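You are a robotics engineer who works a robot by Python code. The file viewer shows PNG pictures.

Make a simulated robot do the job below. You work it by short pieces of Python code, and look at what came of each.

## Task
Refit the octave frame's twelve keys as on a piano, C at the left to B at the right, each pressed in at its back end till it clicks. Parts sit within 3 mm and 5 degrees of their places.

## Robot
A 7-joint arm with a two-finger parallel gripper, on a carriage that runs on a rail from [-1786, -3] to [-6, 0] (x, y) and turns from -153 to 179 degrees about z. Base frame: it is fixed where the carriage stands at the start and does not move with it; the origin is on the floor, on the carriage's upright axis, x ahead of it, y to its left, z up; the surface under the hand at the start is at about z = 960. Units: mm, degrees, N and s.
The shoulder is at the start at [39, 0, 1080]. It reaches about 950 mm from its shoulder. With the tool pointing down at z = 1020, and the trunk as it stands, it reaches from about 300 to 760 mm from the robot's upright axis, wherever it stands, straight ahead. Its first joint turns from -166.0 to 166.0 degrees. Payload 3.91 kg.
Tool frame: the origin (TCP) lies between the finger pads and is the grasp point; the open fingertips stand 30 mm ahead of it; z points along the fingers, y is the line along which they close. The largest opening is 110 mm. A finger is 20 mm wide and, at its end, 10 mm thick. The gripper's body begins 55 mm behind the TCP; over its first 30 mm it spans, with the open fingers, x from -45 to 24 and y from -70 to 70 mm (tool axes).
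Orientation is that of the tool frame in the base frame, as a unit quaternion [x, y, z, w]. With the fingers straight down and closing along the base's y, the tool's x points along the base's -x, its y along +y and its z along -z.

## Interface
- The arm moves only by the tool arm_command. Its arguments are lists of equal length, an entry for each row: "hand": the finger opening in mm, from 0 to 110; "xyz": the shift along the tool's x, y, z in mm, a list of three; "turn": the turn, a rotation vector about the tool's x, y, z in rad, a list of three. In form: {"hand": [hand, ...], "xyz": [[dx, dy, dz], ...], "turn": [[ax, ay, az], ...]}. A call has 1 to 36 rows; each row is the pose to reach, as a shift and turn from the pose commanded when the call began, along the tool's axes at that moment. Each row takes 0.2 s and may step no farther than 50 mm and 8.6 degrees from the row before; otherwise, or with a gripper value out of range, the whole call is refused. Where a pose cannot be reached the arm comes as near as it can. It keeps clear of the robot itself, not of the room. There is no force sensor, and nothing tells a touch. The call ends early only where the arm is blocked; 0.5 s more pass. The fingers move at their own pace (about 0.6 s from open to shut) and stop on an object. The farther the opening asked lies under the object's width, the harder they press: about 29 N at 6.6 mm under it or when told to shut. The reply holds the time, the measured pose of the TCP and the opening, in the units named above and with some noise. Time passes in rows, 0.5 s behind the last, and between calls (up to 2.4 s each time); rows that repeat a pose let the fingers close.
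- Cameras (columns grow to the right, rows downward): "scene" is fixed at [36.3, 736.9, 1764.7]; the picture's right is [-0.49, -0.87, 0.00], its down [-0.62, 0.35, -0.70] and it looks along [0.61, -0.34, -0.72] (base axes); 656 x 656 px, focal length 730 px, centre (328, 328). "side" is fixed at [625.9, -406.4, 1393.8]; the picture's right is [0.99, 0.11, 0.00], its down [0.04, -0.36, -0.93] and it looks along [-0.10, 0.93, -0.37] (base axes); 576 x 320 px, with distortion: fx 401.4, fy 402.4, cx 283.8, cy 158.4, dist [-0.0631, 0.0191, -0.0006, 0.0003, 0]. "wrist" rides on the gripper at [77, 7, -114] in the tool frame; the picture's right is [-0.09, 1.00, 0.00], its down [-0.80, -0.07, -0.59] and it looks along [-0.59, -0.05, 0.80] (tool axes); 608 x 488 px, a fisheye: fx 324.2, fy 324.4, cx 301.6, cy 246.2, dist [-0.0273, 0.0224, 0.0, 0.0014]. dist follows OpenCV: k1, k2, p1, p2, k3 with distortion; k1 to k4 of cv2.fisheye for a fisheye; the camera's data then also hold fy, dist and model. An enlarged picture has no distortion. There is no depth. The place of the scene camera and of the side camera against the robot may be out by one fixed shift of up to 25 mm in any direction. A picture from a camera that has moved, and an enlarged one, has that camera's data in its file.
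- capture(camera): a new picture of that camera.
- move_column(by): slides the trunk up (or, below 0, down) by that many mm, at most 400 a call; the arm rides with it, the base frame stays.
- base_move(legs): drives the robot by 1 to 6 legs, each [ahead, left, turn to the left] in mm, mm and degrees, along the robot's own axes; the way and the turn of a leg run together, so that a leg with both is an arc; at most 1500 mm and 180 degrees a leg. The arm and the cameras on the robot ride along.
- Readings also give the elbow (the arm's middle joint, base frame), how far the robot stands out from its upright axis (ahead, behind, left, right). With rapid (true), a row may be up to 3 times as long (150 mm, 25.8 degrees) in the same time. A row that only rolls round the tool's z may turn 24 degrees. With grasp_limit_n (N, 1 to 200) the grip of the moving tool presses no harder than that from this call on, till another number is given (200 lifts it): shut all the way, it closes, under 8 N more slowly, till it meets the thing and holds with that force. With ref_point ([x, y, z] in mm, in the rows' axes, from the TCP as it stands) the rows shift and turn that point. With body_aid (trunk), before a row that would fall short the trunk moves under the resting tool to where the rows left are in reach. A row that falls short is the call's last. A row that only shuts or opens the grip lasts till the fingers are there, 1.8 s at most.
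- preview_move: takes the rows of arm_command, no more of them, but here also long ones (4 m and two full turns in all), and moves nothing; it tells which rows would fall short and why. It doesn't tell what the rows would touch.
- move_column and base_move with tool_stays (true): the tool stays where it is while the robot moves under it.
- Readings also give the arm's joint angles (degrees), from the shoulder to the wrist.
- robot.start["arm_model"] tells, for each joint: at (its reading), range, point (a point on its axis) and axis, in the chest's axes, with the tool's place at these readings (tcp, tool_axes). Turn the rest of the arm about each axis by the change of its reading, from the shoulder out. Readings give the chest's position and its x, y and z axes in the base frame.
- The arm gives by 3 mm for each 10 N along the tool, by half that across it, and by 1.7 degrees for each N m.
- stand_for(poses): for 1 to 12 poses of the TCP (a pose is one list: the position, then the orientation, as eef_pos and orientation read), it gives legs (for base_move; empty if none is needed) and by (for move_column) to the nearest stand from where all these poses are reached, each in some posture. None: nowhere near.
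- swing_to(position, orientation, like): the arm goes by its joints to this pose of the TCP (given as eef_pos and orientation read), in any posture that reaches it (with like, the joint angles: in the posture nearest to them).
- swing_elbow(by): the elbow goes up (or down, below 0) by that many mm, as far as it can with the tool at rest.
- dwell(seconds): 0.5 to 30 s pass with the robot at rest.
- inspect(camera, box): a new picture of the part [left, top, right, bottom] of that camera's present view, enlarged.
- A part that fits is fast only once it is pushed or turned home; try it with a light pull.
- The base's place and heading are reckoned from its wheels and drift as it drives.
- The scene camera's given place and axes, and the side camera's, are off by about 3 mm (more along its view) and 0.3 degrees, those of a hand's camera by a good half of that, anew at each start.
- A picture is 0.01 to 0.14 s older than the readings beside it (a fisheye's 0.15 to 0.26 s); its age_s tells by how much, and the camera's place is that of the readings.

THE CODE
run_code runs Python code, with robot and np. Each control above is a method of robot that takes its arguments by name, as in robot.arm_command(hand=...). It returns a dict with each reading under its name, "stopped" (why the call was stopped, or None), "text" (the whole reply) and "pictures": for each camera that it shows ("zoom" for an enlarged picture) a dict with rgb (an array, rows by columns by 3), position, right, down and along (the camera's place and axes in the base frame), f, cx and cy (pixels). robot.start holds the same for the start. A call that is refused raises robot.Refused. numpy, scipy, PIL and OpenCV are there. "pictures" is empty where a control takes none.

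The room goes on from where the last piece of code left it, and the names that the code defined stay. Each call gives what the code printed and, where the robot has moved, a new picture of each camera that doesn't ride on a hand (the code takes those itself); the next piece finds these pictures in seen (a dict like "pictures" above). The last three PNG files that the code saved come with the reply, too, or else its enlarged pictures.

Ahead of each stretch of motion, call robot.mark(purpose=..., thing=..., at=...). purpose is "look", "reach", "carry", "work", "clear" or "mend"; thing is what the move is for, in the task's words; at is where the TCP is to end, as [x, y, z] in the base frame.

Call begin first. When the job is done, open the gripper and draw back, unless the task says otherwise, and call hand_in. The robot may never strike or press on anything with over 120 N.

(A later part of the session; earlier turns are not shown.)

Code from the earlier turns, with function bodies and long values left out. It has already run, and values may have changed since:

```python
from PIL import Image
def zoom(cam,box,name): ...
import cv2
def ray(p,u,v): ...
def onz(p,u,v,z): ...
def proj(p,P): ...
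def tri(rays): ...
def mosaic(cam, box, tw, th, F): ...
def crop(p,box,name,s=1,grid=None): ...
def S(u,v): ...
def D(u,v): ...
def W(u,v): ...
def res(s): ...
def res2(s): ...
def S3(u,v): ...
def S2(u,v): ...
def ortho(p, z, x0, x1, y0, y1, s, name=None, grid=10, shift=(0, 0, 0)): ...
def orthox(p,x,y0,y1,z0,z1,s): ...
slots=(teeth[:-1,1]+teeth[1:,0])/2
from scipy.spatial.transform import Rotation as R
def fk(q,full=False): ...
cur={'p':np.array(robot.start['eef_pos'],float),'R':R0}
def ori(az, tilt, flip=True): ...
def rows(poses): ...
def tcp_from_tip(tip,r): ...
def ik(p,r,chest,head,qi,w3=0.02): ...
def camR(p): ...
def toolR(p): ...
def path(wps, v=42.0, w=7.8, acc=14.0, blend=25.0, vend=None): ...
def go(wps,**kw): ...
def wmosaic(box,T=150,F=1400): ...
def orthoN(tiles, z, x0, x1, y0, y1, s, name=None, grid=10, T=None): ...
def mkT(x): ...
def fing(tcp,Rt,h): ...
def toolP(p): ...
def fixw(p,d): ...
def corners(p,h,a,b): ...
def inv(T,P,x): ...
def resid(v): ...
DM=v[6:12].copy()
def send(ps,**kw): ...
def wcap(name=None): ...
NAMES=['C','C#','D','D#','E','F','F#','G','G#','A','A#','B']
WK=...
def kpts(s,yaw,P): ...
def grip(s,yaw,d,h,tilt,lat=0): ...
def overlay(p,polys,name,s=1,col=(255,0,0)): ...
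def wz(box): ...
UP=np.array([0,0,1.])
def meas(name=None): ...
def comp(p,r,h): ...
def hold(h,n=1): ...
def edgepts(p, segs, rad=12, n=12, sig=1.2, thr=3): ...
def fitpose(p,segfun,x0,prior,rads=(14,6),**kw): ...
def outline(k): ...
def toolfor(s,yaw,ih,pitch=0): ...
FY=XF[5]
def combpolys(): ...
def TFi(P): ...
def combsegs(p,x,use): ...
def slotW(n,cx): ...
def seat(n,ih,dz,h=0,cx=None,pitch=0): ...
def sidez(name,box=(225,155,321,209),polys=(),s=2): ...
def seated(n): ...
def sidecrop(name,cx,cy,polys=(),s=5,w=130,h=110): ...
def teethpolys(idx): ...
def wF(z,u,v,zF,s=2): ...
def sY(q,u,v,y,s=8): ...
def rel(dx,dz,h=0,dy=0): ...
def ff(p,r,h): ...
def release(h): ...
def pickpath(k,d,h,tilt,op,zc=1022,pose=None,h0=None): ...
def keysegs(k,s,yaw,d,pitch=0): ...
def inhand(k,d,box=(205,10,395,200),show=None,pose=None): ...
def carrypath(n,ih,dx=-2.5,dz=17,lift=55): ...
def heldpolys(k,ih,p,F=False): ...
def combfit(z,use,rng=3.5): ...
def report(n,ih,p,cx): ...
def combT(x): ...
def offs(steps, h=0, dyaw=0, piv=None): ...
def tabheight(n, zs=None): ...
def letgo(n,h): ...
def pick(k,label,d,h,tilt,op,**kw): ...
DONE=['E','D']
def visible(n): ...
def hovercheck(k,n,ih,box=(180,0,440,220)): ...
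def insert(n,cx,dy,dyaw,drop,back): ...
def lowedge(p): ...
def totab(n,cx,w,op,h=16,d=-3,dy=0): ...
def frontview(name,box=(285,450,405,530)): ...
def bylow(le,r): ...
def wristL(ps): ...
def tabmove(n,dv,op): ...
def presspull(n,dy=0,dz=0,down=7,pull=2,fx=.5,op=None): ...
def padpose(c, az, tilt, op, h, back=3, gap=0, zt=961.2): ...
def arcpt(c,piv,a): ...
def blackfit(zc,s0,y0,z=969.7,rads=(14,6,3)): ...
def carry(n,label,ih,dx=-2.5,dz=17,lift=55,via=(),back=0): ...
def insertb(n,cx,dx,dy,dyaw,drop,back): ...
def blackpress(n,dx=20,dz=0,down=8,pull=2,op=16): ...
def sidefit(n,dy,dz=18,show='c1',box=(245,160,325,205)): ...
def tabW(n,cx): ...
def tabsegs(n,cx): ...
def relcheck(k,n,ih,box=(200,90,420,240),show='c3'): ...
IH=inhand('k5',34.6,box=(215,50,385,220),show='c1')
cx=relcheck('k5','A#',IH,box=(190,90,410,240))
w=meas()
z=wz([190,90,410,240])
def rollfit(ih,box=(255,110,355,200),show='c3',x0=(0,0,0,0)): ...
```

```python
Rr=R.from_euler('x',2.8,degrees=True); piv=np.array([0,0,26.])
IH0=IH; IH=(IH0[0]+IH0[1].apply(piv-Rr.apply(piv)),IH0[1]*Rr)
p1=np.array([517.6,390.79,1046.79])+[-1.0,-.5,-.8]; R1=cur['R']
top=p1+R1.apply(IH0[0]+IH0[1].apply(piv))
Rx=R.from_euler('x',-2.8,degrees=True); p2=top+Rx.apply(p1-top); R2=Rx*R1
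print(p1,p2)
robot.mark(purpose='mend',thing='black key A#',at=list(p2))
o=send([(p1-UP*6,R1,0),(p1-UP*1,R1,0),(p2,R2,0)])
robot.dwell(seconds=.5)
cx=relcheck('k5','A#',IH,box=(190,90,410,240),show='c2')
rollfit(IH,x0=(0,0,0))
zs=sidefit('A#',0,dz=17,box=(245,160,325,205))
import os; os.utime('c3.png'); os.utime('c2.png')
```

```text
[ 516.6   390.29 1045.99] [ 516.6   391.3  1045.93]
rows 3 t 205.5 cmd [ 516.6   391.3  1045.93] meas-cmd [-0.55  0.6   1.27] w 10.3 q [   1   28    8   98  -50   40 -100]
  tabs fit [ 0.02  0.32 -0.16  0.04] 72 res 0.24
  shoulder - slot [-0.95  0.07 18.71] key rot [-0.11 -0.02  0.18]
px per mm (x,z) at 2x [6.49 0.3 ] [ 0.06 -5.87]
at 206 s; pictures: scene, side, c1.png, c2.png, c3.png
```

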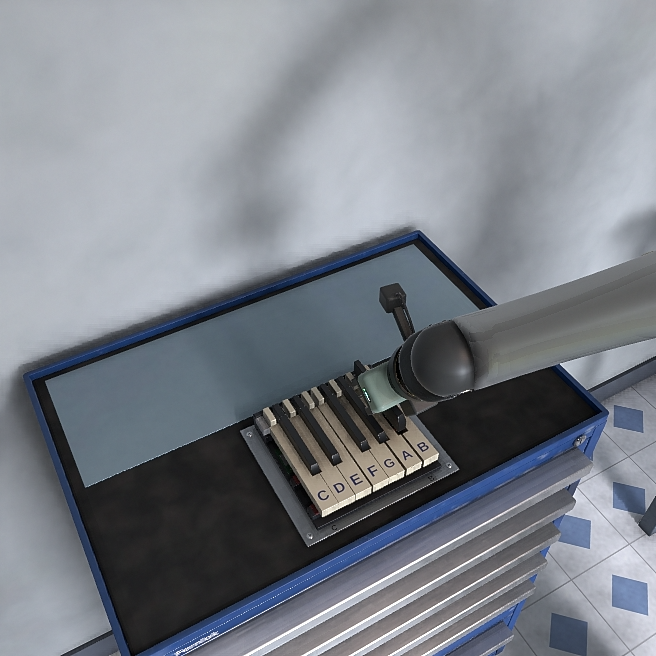

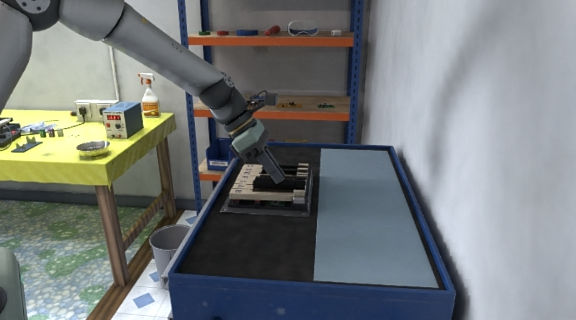

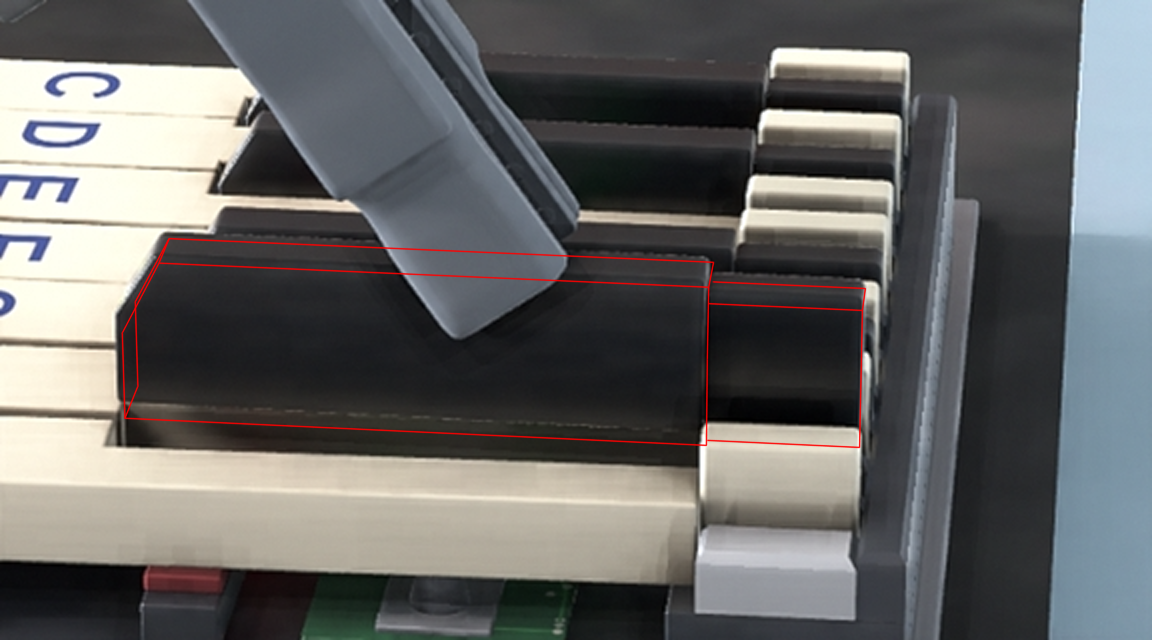

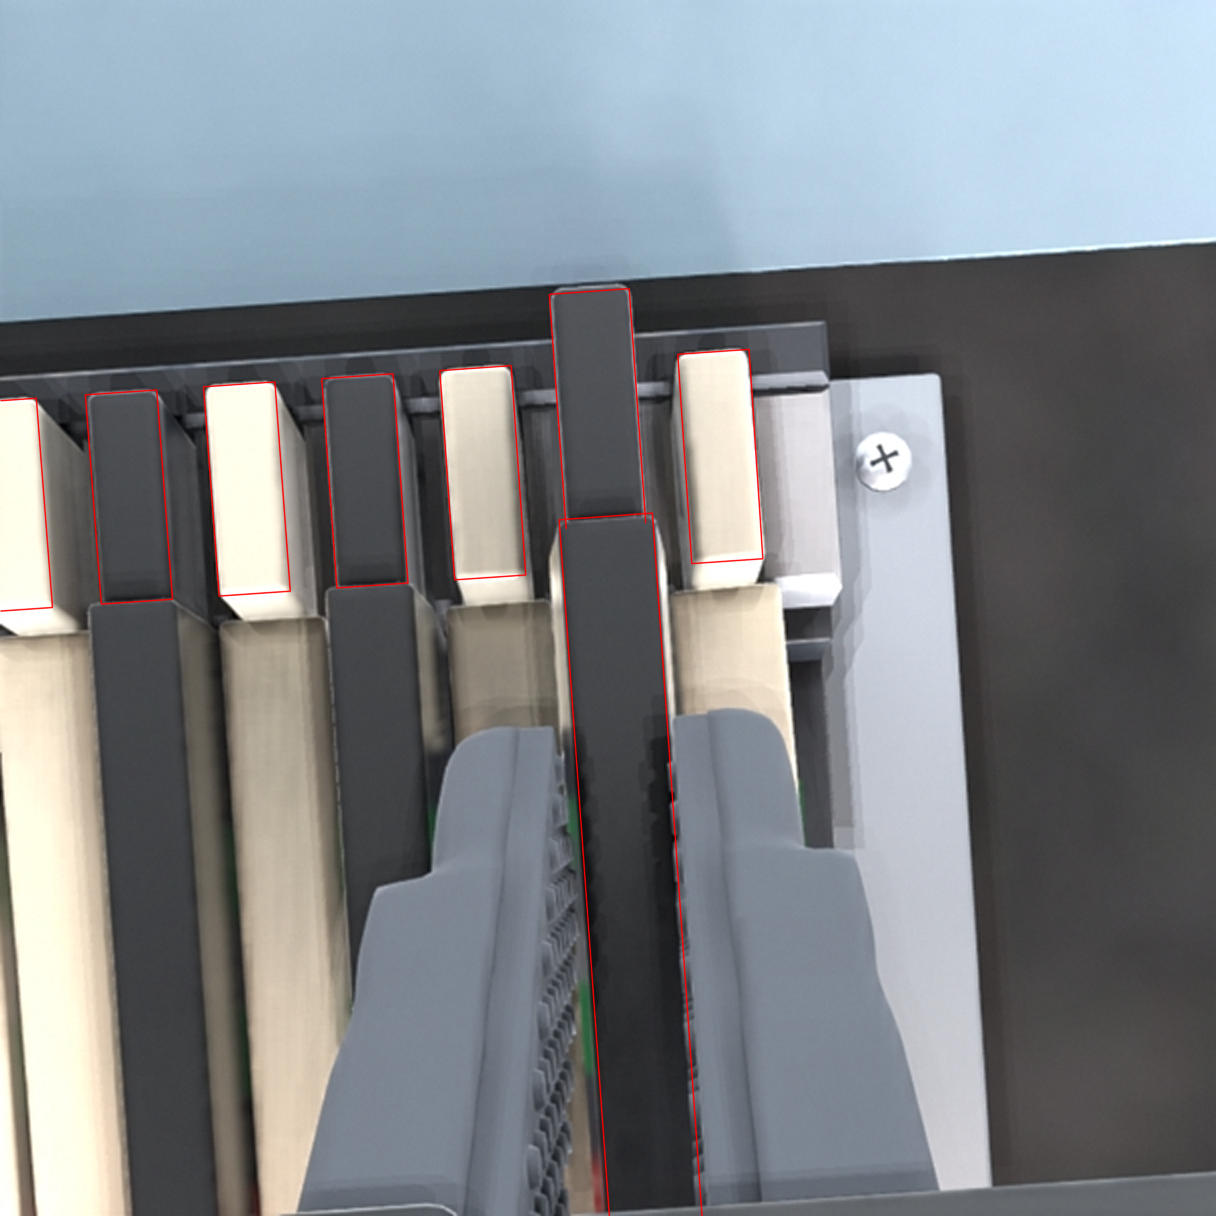

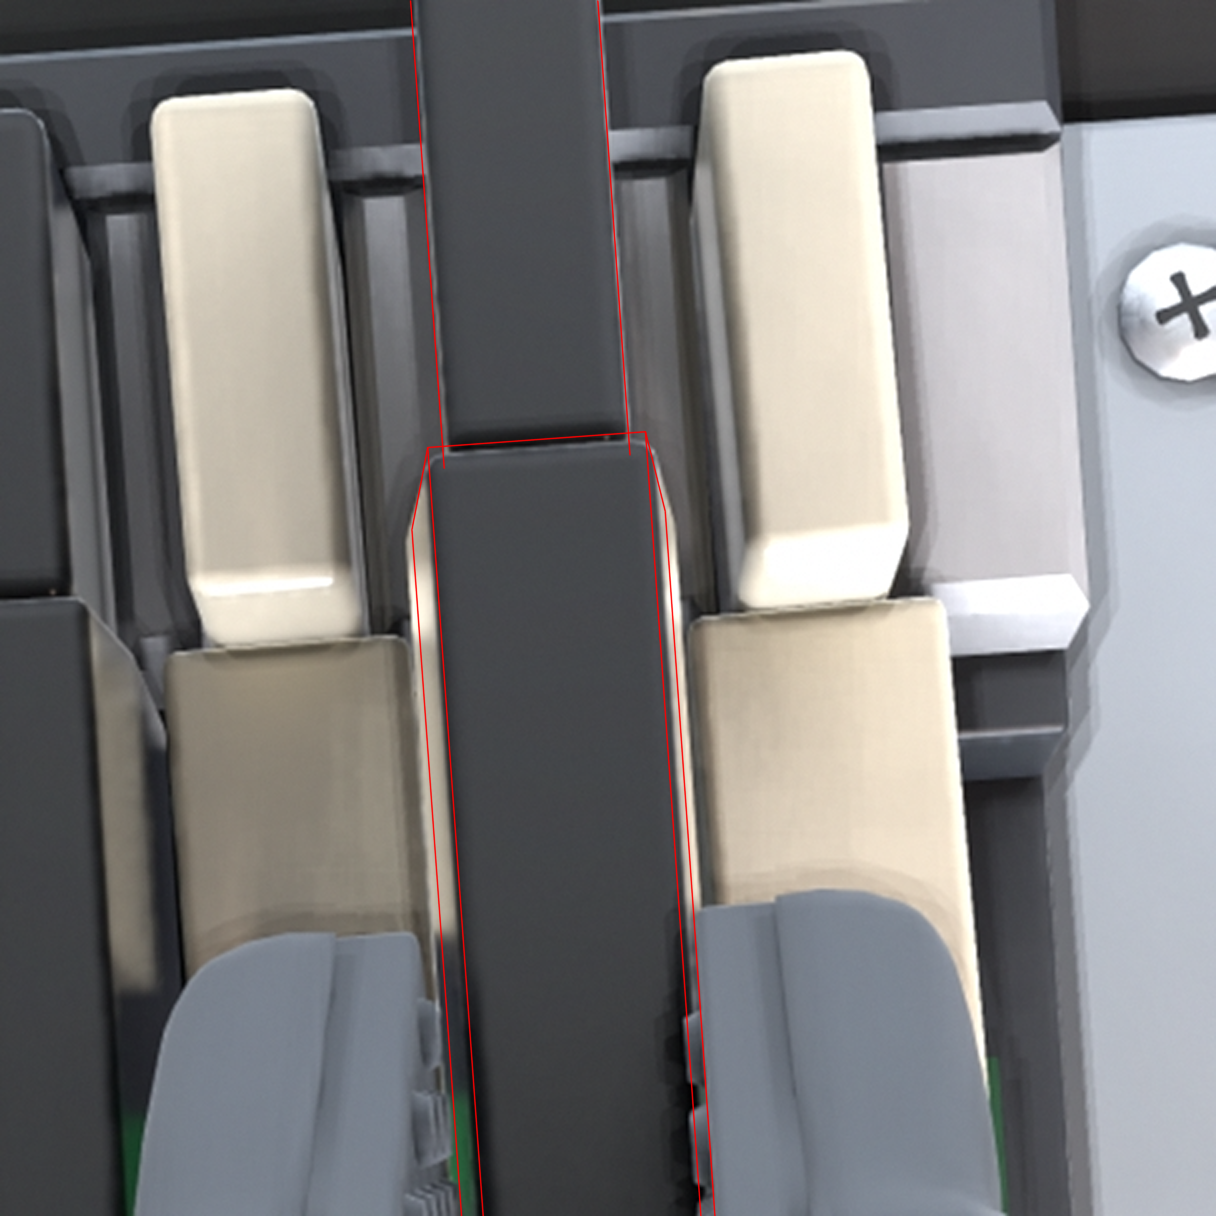

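```python
robot.mark(purpose='carry',thing='black key A#',at=list(cur['p']+[.9,-.2,-16.2]))
o=send(offs([(.4,-.2,-.8),(.4,-.2,-4.5),(.4,-.2,-9)],0,-.1,slotW('A#',cx)))
w=meas(); lag=(toolP(w)-cur['p'])[2]; print('lag',lag)
if lag<2.8:
    o=send(offs([(0,0,-3.5),(.2,0,-6),(.5,0,-7.2)],0))
zs=sidefit('A#',0,dz=0,box=(245,160,325,205))
w=meas(); z=wz([190,90,410,240]); Image.fromarray(z['rgb']).save('c2.png'); print(lowedge(w)-slotW('A#',cx))
```

```text
rows 3 t 206.8 cmd [ 517.    391.18 1036.93] meas-cmd [ 0.75 -0.78 -0.53] w 10.3 q [  1  29   7  99 -51  39 -99]
  pos err [-0.4   0.23  0.42] rot err [-0.14 -0.08  0.14]
lag 0.42126924141166455
rows 3 t 207.6 cmd [ 517.5   391.18 1029.73] meas-cmd [ 0.55 -0.58  0.27] w 10.3 q [  0  30   6  99 -52  39 -98]
px per mm (x,z) at 2x [6.44 0.31] [ 0.06 -5.79]
  pos err [-0.52  0.64  1.23] rot err [-0.1 -0.2 -0.1]
[-36.36   1.09  18.32]
at 208 s; pictures: scene, side, c1.png, c2.png
```

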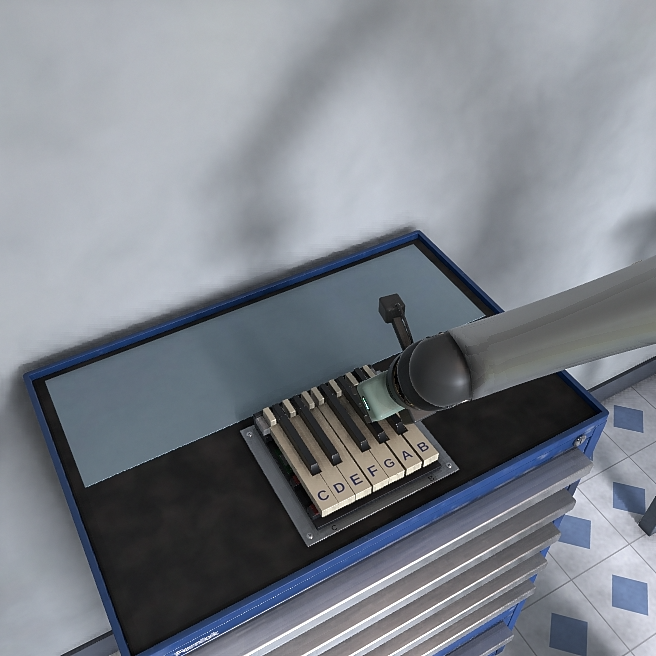

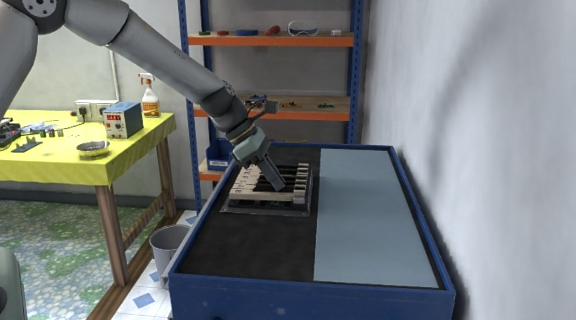

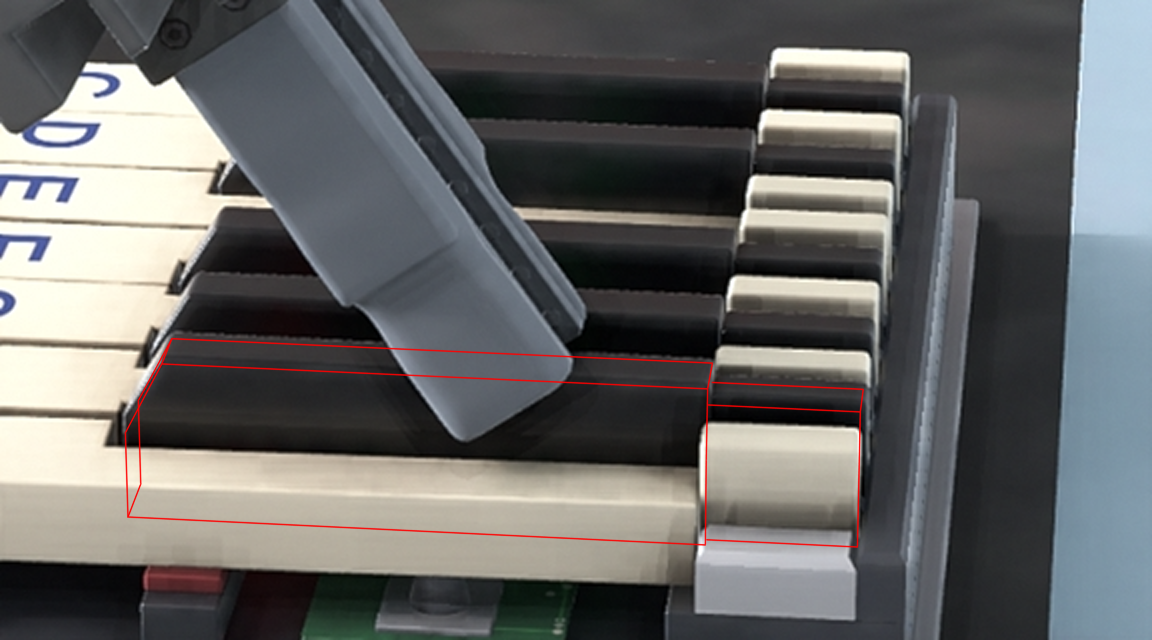

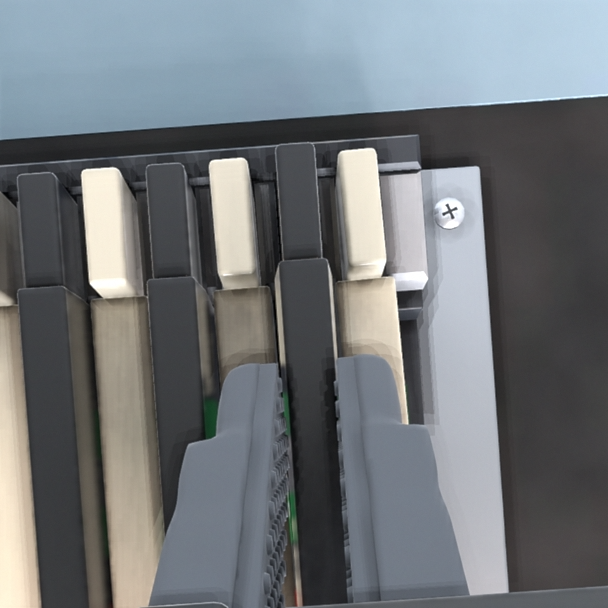

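```python
le=cur['p']+cur['R'].apply([-10,0,30]); R0_=cur['R']; dx,dz,down,pull,op=20.5,0.,8,1.8,15
def st(x,z,h,f=1.):
    r=R.from_euler('x',2.8*f,degrees=True)*R0_; return (bylow(le+[x,-.2*f,z],r),r,h)
ps=[st(0,0,op,0),st(.3*dx,dz,op,.4),st(.8*dx,dz,op,.9),st(dx,dz,op),st(dx,dz,0),st(dx+.5,dz-down/2,0),st(dx+.5,dz-down,0),st(dx+.5,dz-down,0),st(dx+.2,dz-3,0),st(dx,dz-1.5+pull,0)]
robot.mark(purpose='work',thing='black key A#',at=list(st(dx,dz-1.5,0)[0]))
o=send(ps)
zs=sidefit('A#',0,dz=0,box=(245,160,325,205))
w=meas(); print(lowedge(w)-slotW('A#',cx))
```

```text
rows 10 t 211.2 cmd [ 538.    389.5  1030.07] meas-cmd [ 0.05 -0.3  -0.57] w 10.2 q [   3   31    7   98  -50   36 -100]
px per mm (x,z) at 2x [6.44 0.31] [ 0.06 -5.79]
  pos err [-0.72  0.41 -0.87] rot err [-0.07  0.21 -0.01]
[-16.28   0.68  16.45]
at 211 s; pictures: scene, side, c1.png
```

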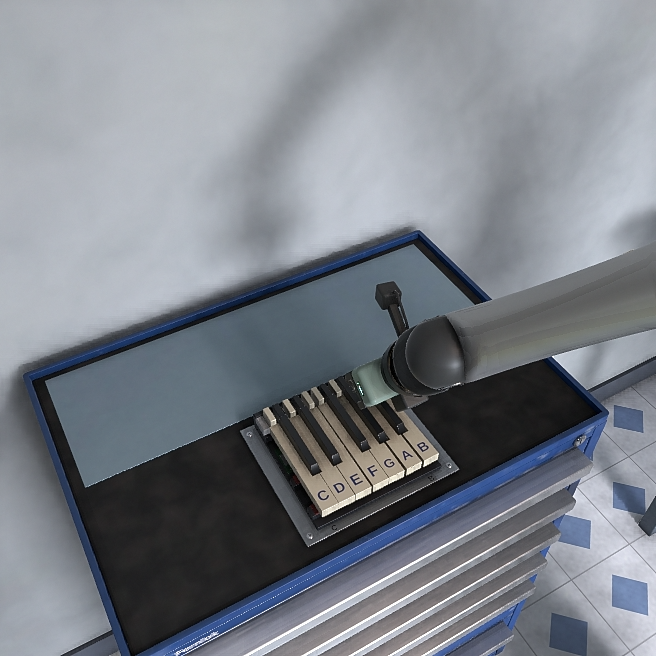

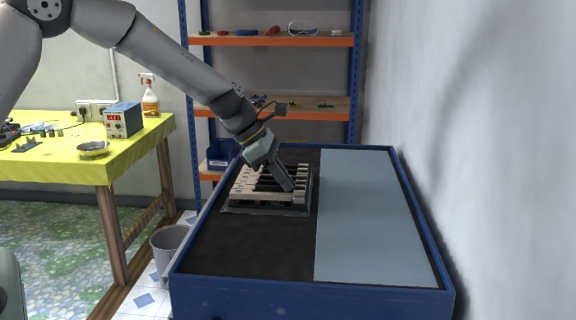

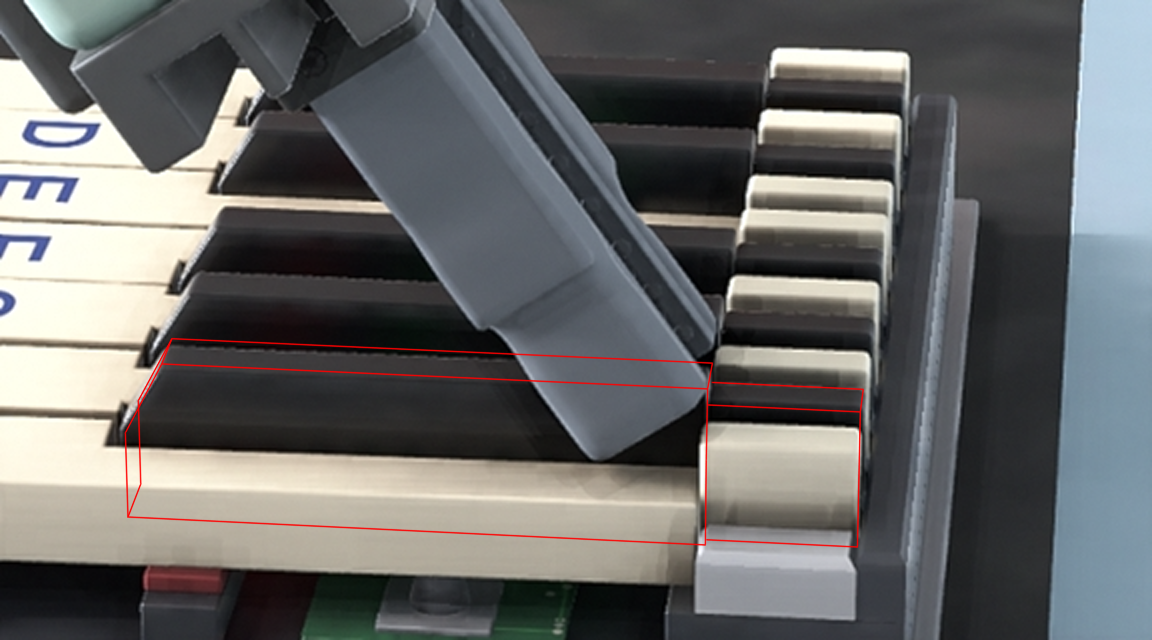

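```python
DONE.append('A#')
sidez('c1',polys=[l for n in ['B','A','G'] for l in seated(n)],box=(275,172,325,208),s=2)
z=wz([200,110,420,250]); 
def tabfit(z,use):
    cy=z['position'][1]
    def f(x):
        c=np.r_[x,0,0]; out=[]
        for m in use:
            s,L=tabsegs(m,c)
            out+=[L[0],L[2]] if s[1]-4>cy-1 else ([L[1],L[2]] if s[1]+4<cy+1 else L)
        return out
    x,m,e=fitpose(z,f,[0,1,0,0],[3,3,3,.3],rads=(8,4,3)); print(x,m,e); return np.r_[x,0,0]
c=tabfit(z,['E','F','G'])
overlay(z,[tabW(m,c) for m in DONE],'c2',2)
```

```text
[-0.21  1.13 -0.03 -0.02] 24 0.24940803358873243
at 211 s; pictures: c1.png, c2.png
```

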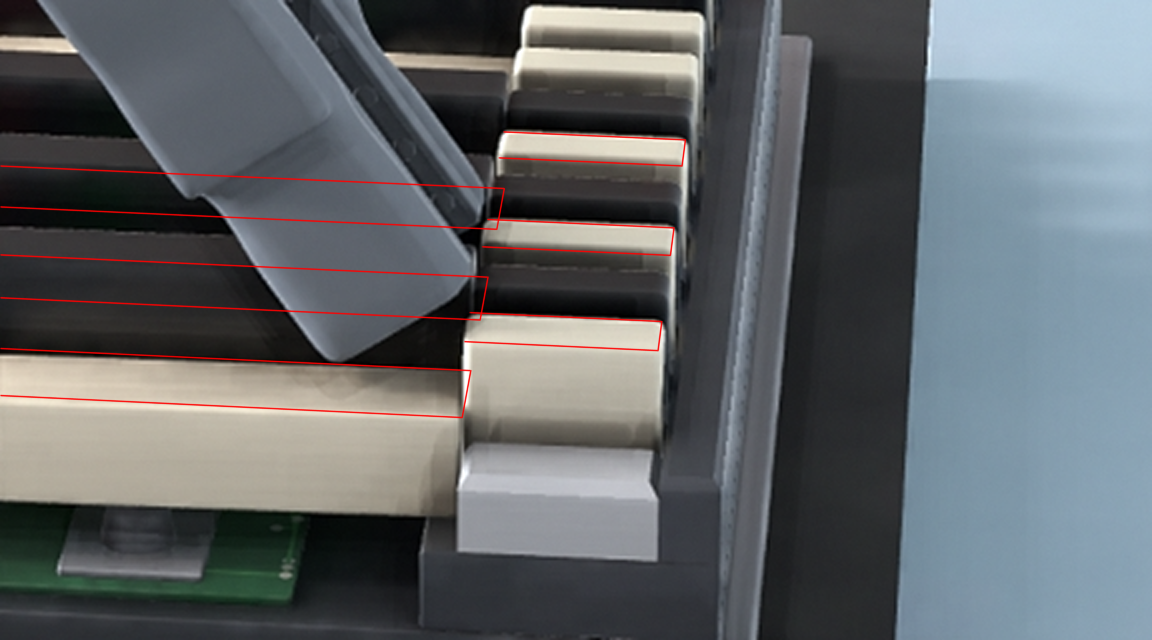

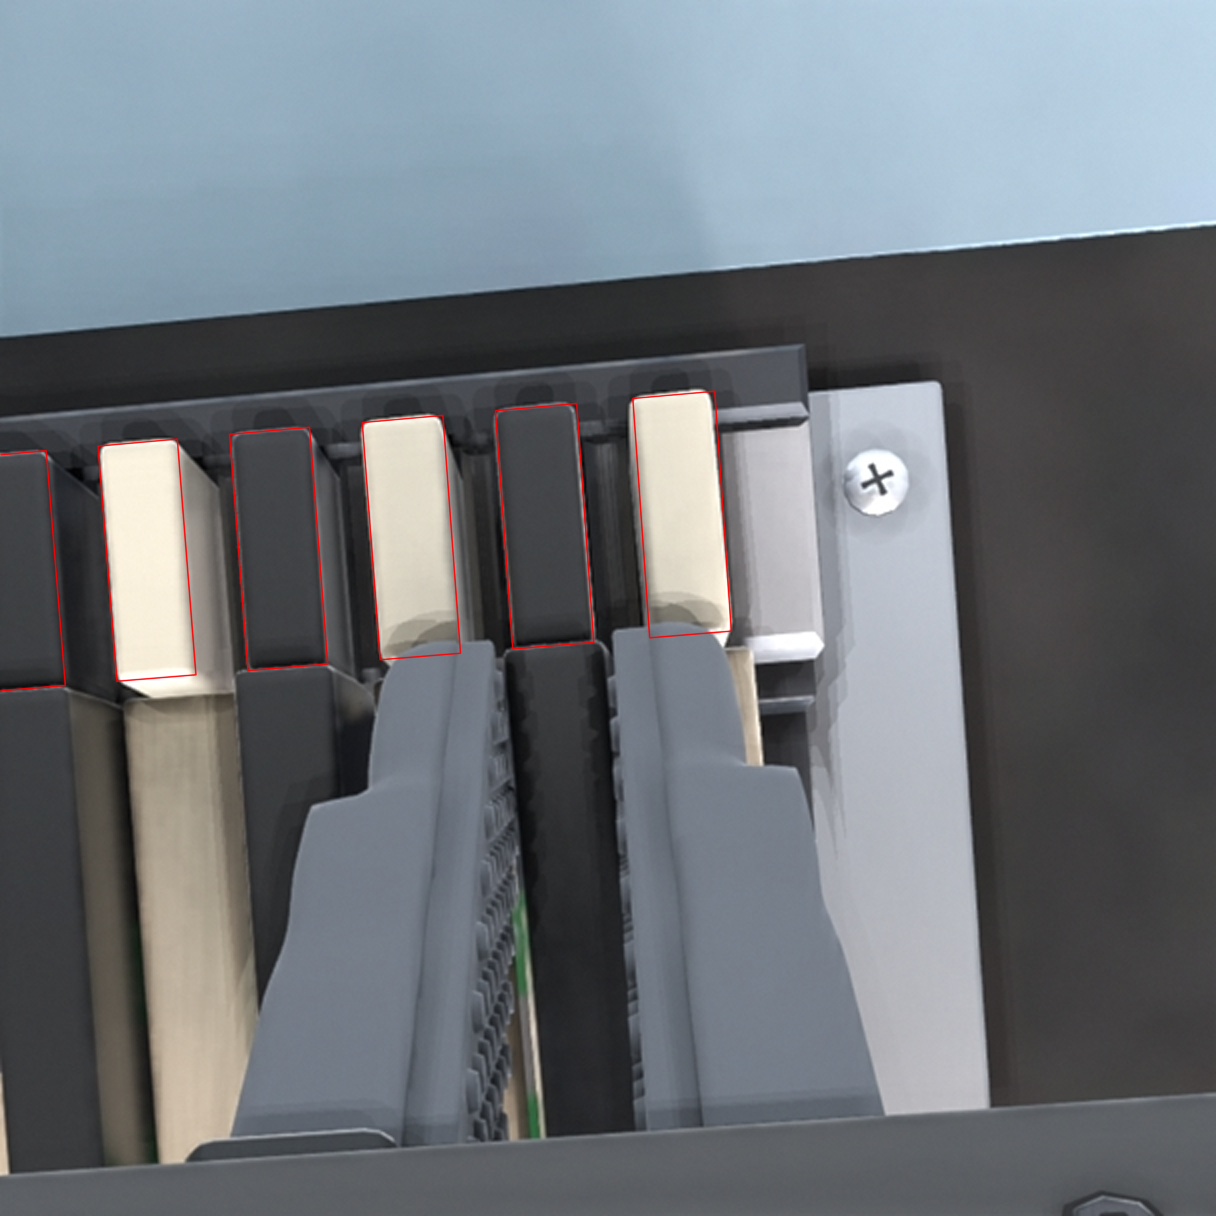

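```python
pe=np.array([405.,425,1125])
robot.mark(purpose='clear',thing='black key A#',at=list(pe))
p0=cur['p']-UP*1.2; r=cur['R']
send([(p0,r,15.5)])
ps=path([(p0+UP*45,r,15.5),(pe,r,60)],blend=22)
print([np.round(p_+r_.apply([-10,0,30])).tolist()+[round(h_,1)] for p_,r_,h_ in ps])
t=robot.preview_move(**rows(ps))['text']; assert 'every row' in t,t
o=send(ps); robot.dwell(seconds=.5)
sidez('c1',polys=[l for n in DONE for l in seated(n)[:2]],box=(222,150,326,212))
zc=robot.inspect(camera='scene',box=[235,355,475,555])['pictures']['zoom']; overlay(zc,[],'c2',2)
z=wz([170,40,450,290]); overlay(z,[],'c3',2)
```

```text
rows 1 t 212.6 cmd [ 538.    389.5  1028.87] meas-cmd [ 0.05 -0.2   0.53] w 16.1 q [   3   31    7   97  -50   36 -100]
[[547.0, 389.0, 1006.0, 15.5], [547.0, 389.0, 1026.0, 15.5], [533.0, 393.0, 1048.0, 20.1], [499.0, 402.0, 1062.0, 31.5], [468.0, 410.0, 1074.0, 41.8], [445.0, 417.0, 1083.0, 49.7], [428.0, 421.0, 1089.0, 55.3], [418.0, 424.0, 1093.0, 58.7], [414.0, 425.0, 1095.0, 60.0]]
rows 9 t 215.4 cmd [ 405.  425. 1125.] meas-cmd [-1.65  0.   -0.5 ] w 59.8 q [ -6  16  13 103 -45  50 -95]
at 216 s; pictures: scene, side, c1.png, c2.png, c3.png
```

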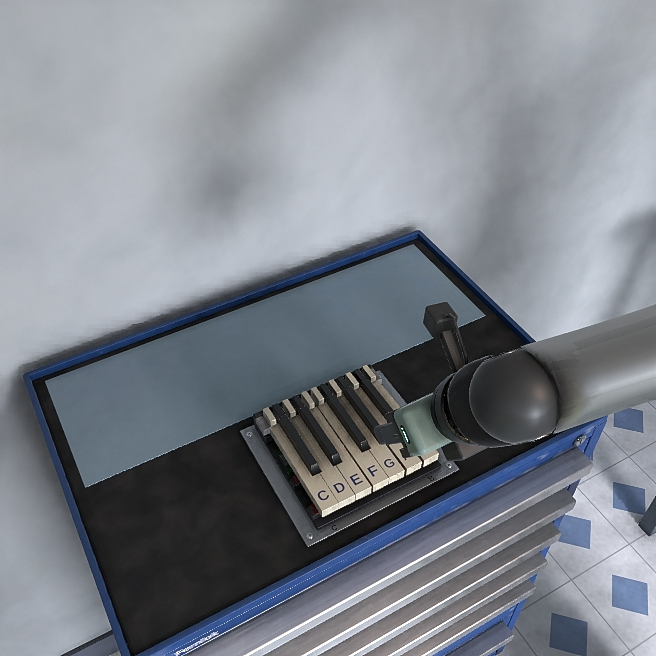

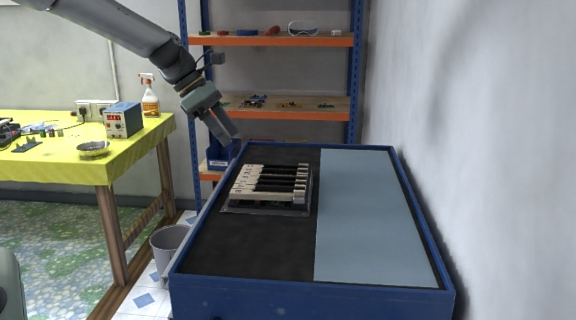

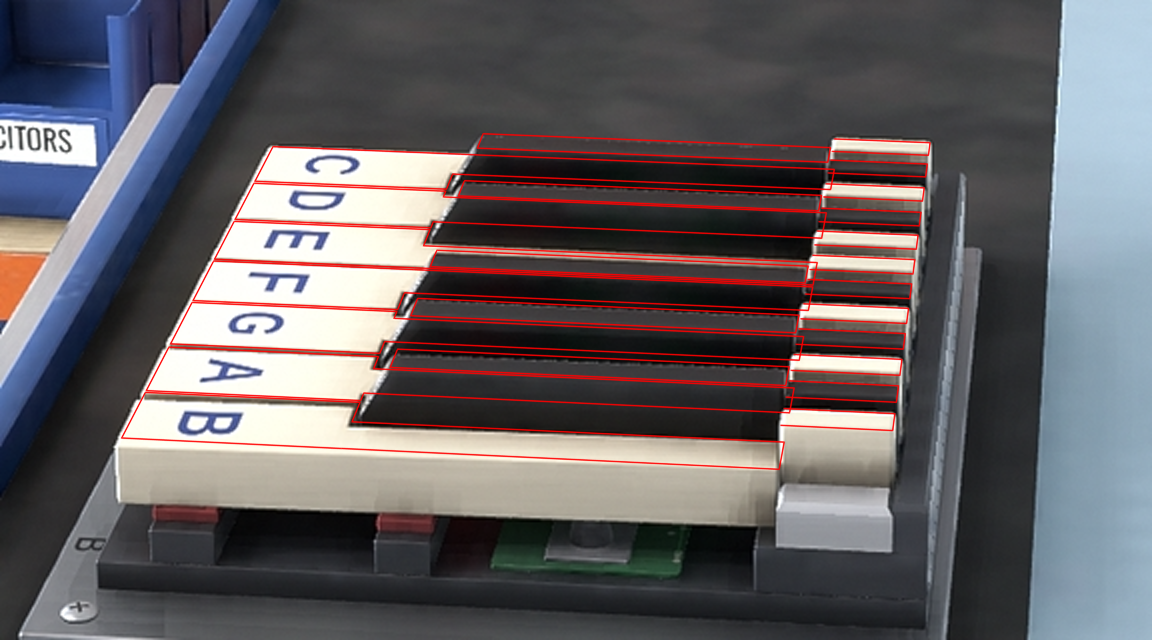

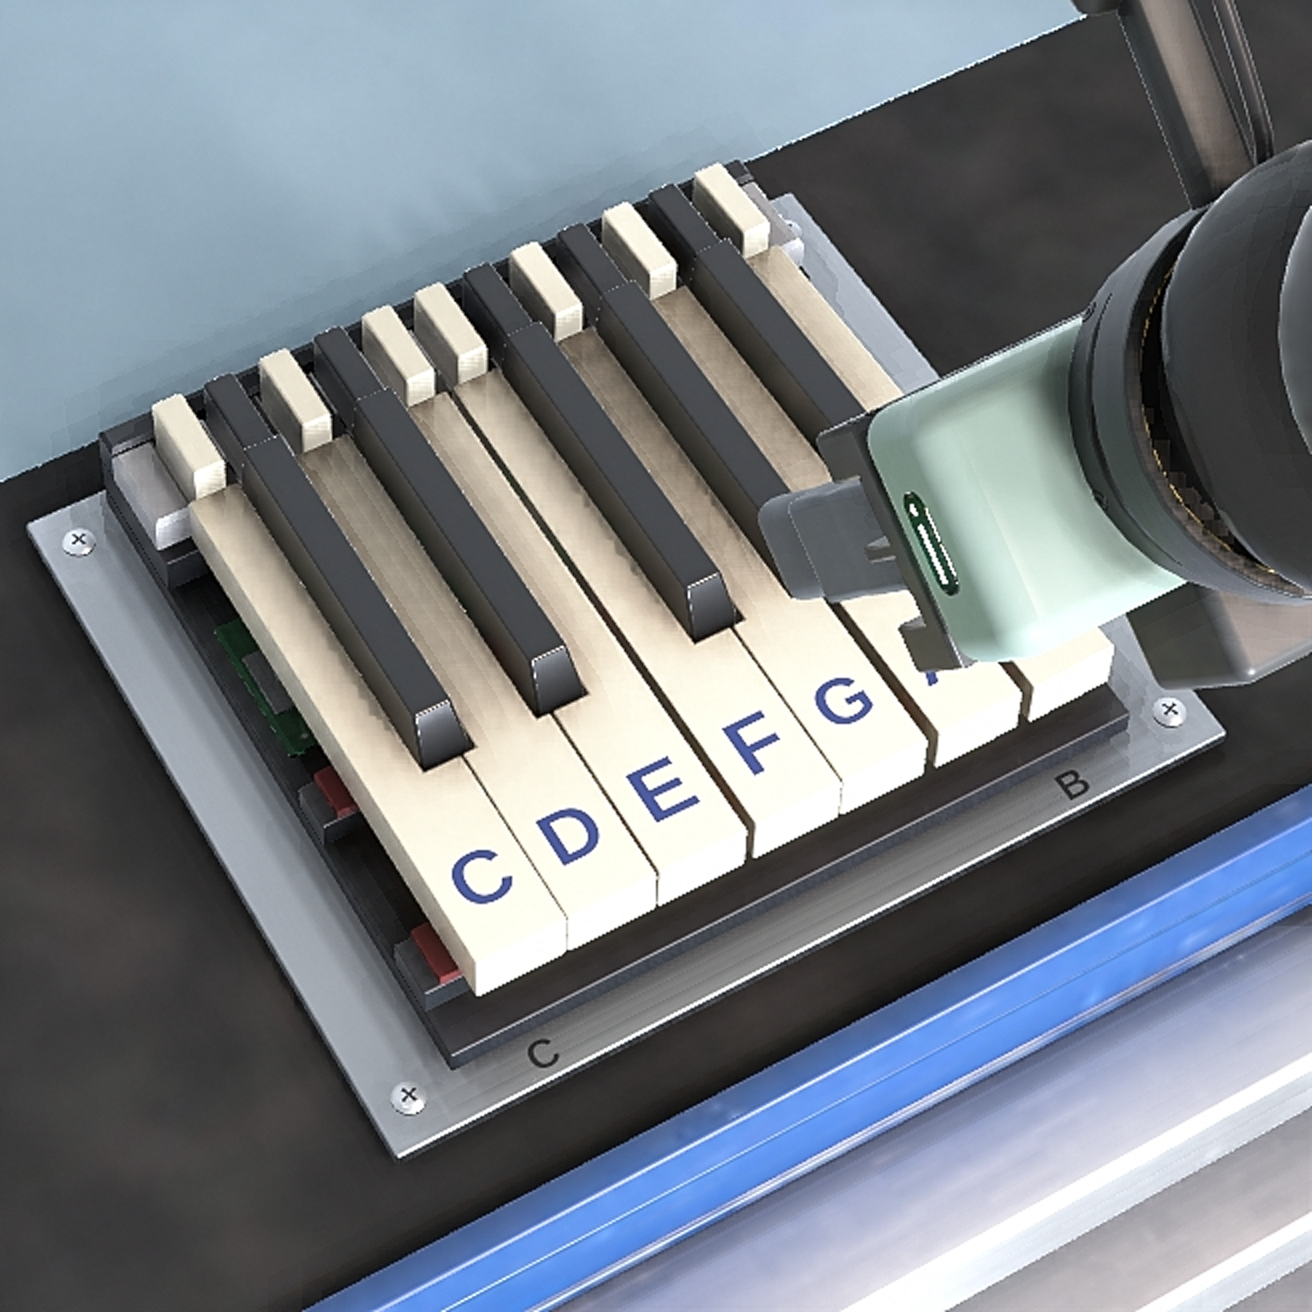

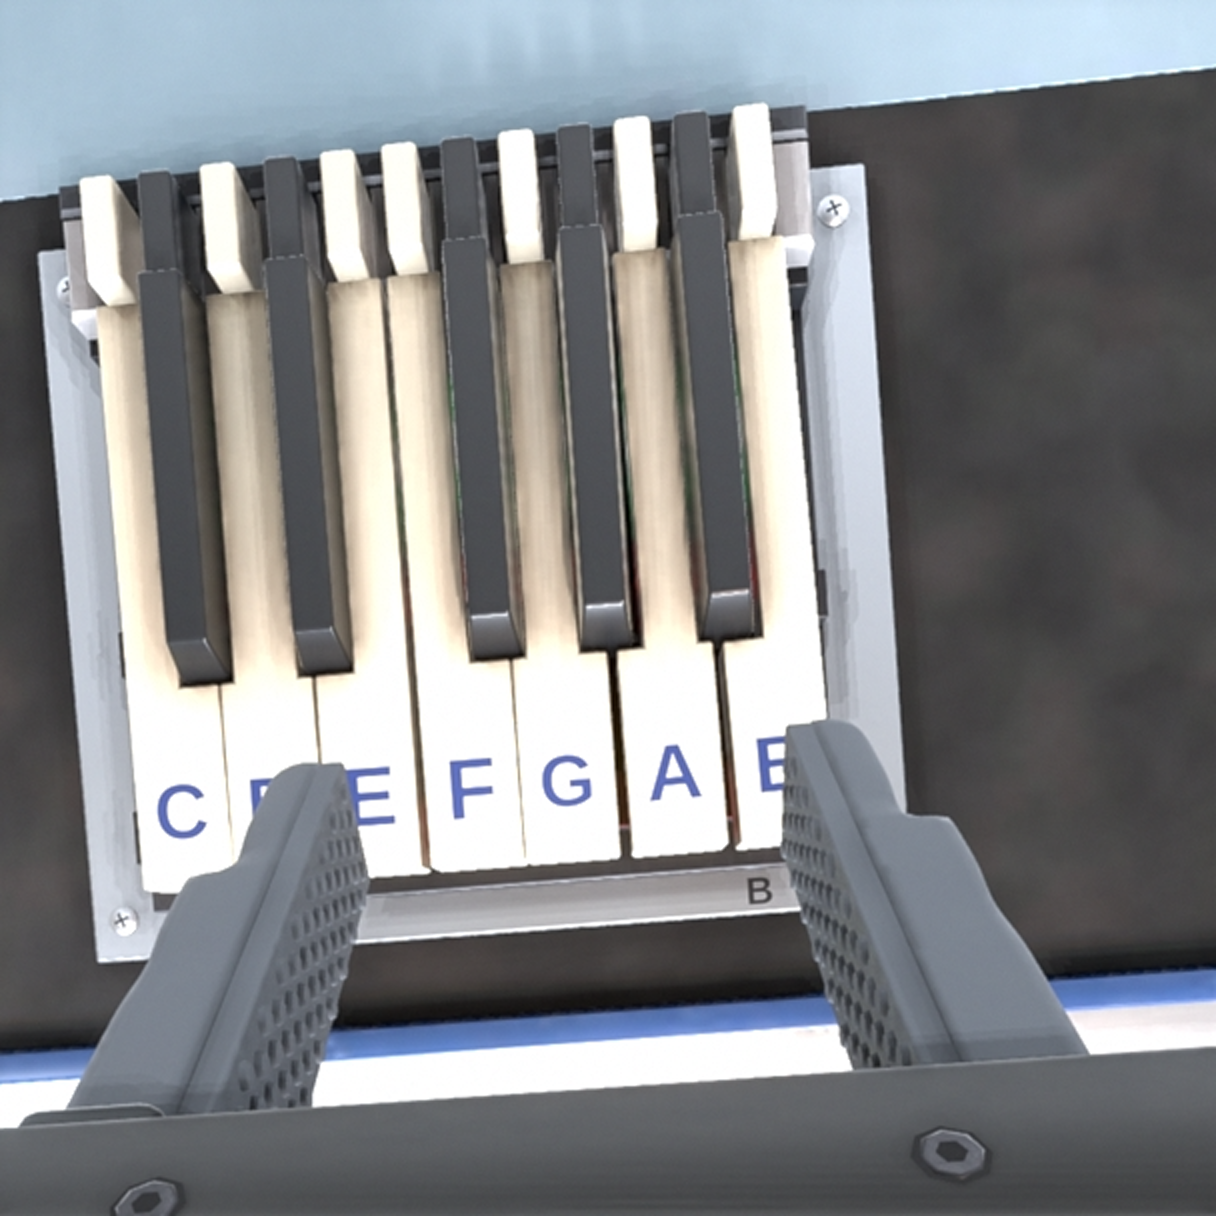

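```python
z=wz([175,55,395,240])
c=tabfit(z,['C','D','E','F','G','A','B'])
def keyW(n,c): return [kpts(slotW(n,c),FY+c[3],l) for l in outline(n if n in WK else 'k')[:2]]
overlay(z,[l for n in DONE for l in keyW(n,c)],'c1',2)
z2=wz([235,170,375,235]); overlay(z2,[l for n in DONE for l in keyW(n,c)],'c2',2)
print(WK)
```

```text
[-0.59  1.9  -0.07 -0.  ] 143 0.24402251484731238
{'C': (12.75, 6.4, -15.9), 'D': (15.2, 11.15, -11.15), 'E': (12.75, 15.9, -6.4), 'F': (13.0, 6.5, -15.8), 'G': (12.4, 9.9, -12.4), 'A': (12.3, 12.4, -9.9), 'B': (12.75, 15.9, -6.4)}
at 216 s; pictures: c1.png, c2.png
```

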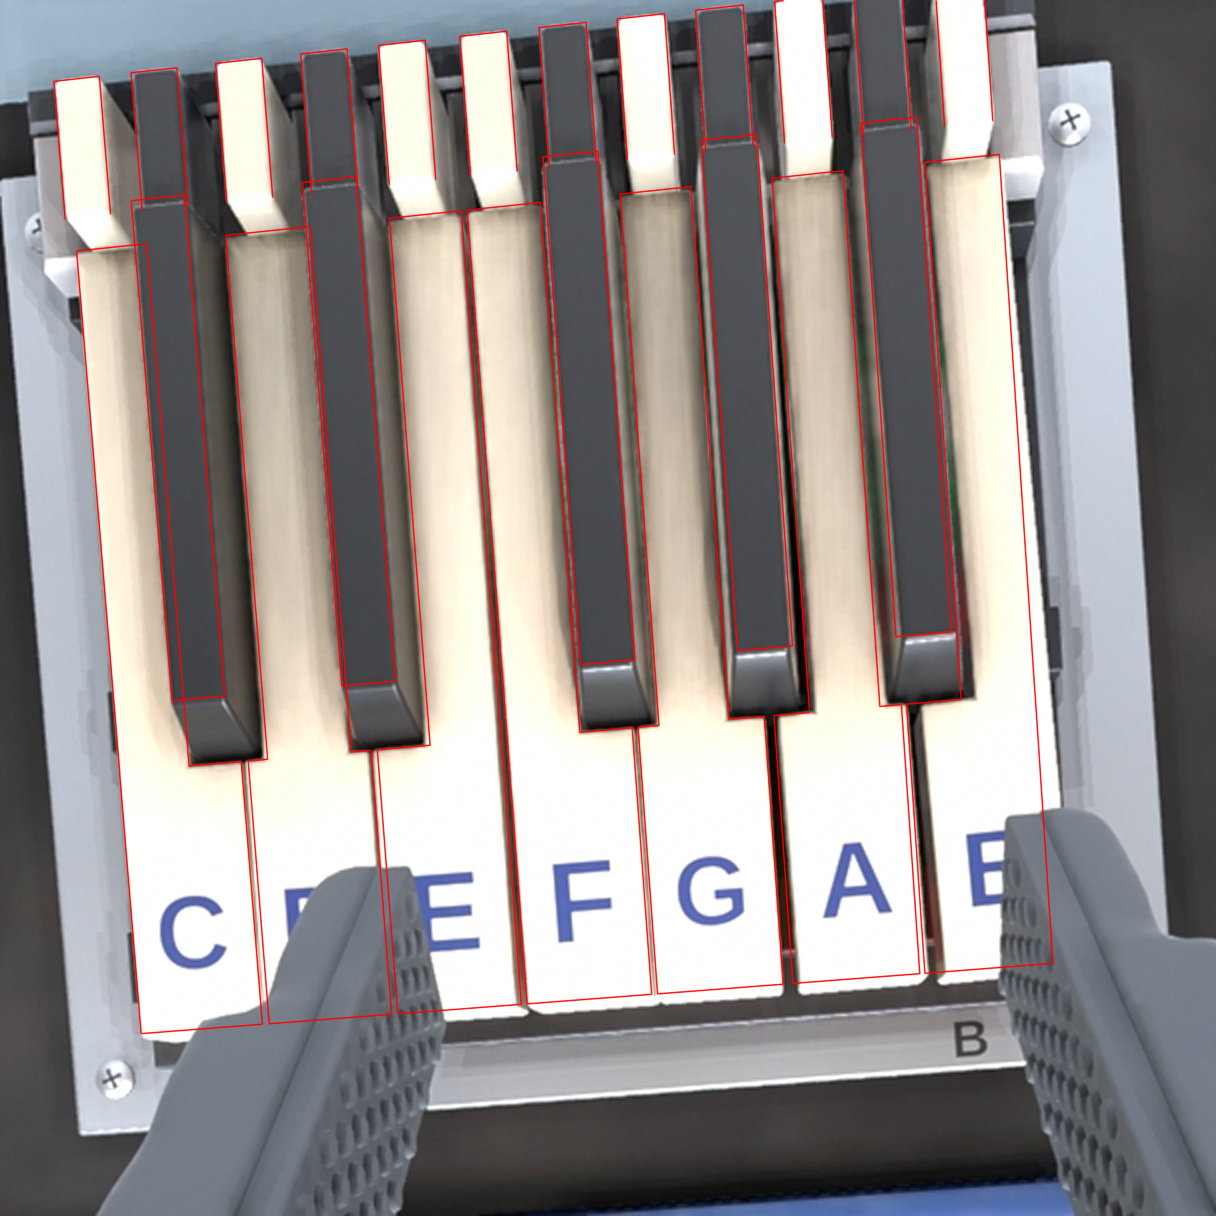

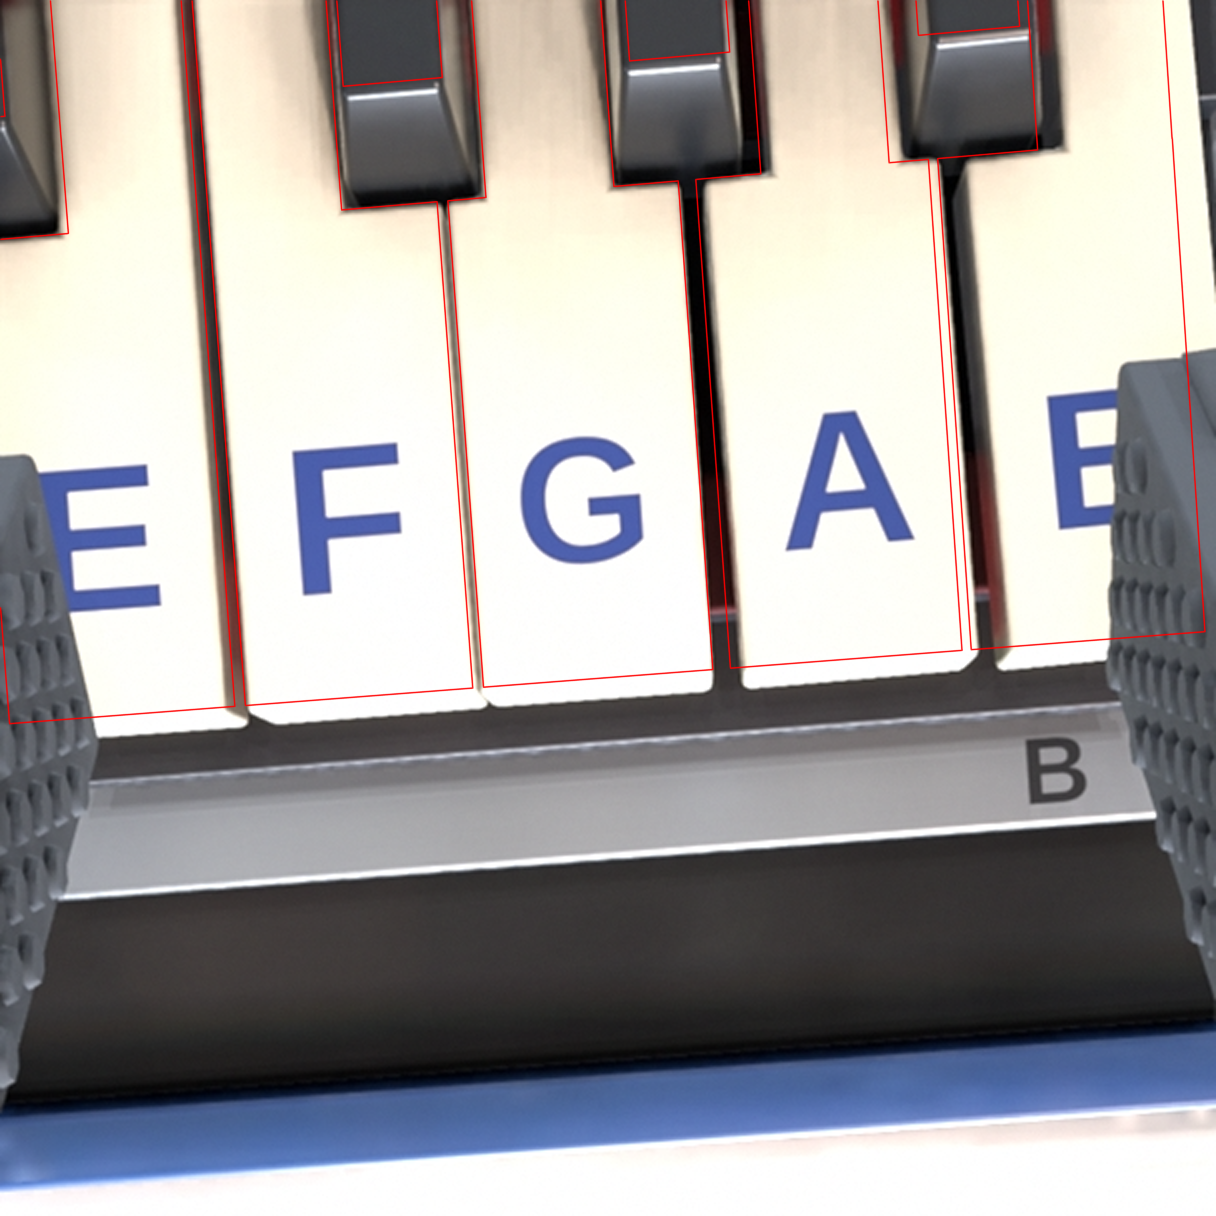

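```python
def rect(z,c,zl,x0,x1,y0,y1,s=8):
    # top view in the frame's axes, at height zl over the seat; origin at C's shoulder
    o=slotW('C',c); X=np.arange(x1,x0,-1/s); Y=np.arange(y1,y0,-1/s)
    G=np.stack(np.meshgrid(X,Y,indexing='ij'),-1); P=np.c_[G.reshape(-1,2),np.full(G.shape[0]*G.shape[1],zl)]
    uv=proj(z,kpts(o,FY+c[3],P)).reshape(len(X),len(Y),2).astype(np.float32)
    return cv2.remap(z['rgb'],uv[...,0],uv[...,1],cv2.INTER_CUBIC),X,Y
zs_=[wz([170,40,450,290]),wz([260,120,390,235]),wz([180,130,310,245])]
im,X,Y=rect(zs_[0],c,14,-160,35,-185,35,s=5.5)
im=im.copy()
W=[n for n in NAMES if n in WK]
for i in range(8):
    y=7.0-23.5*i; col=int(round((Y[0]-y)*5.5)); cv2.line(im,(col,int((X[0]+90)*5.5)),(col,int((X[0]+150)*5.5)),(255,0,0),1)
Image.fromarray(im).save('c1.png')
im2,X2,Y2=rect(zs_[1],c,14,-150,-60,-175,-60,s=10); im2=im2.copy()
for i in range(3,8):
    y=7.0-23.5*i; col=int(round((Y2[0]-y)*10)); cv2.line(im2,(col,int((X2[0]+90)*10)),(col,int((X2[0]+150)*10)),(255,0,0),1)
Image.fromarray(im2).save('c2.png')
print([round(s-slots[0],2) for s in slots])
```

```text
[np.float64(0.0), np.float64(-13.56), np.float64(-28.31), np.float64(-43.06), np.float64(-56.5), np.float64(-70.44), np.float64(-83.94), np.float64(-97.19), np.float64(-110.44), np.float64(-123.69), np.float64(-136.88), np.float64(-150.38)]
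at 216 s; pictures: c1.png, c2.png
```

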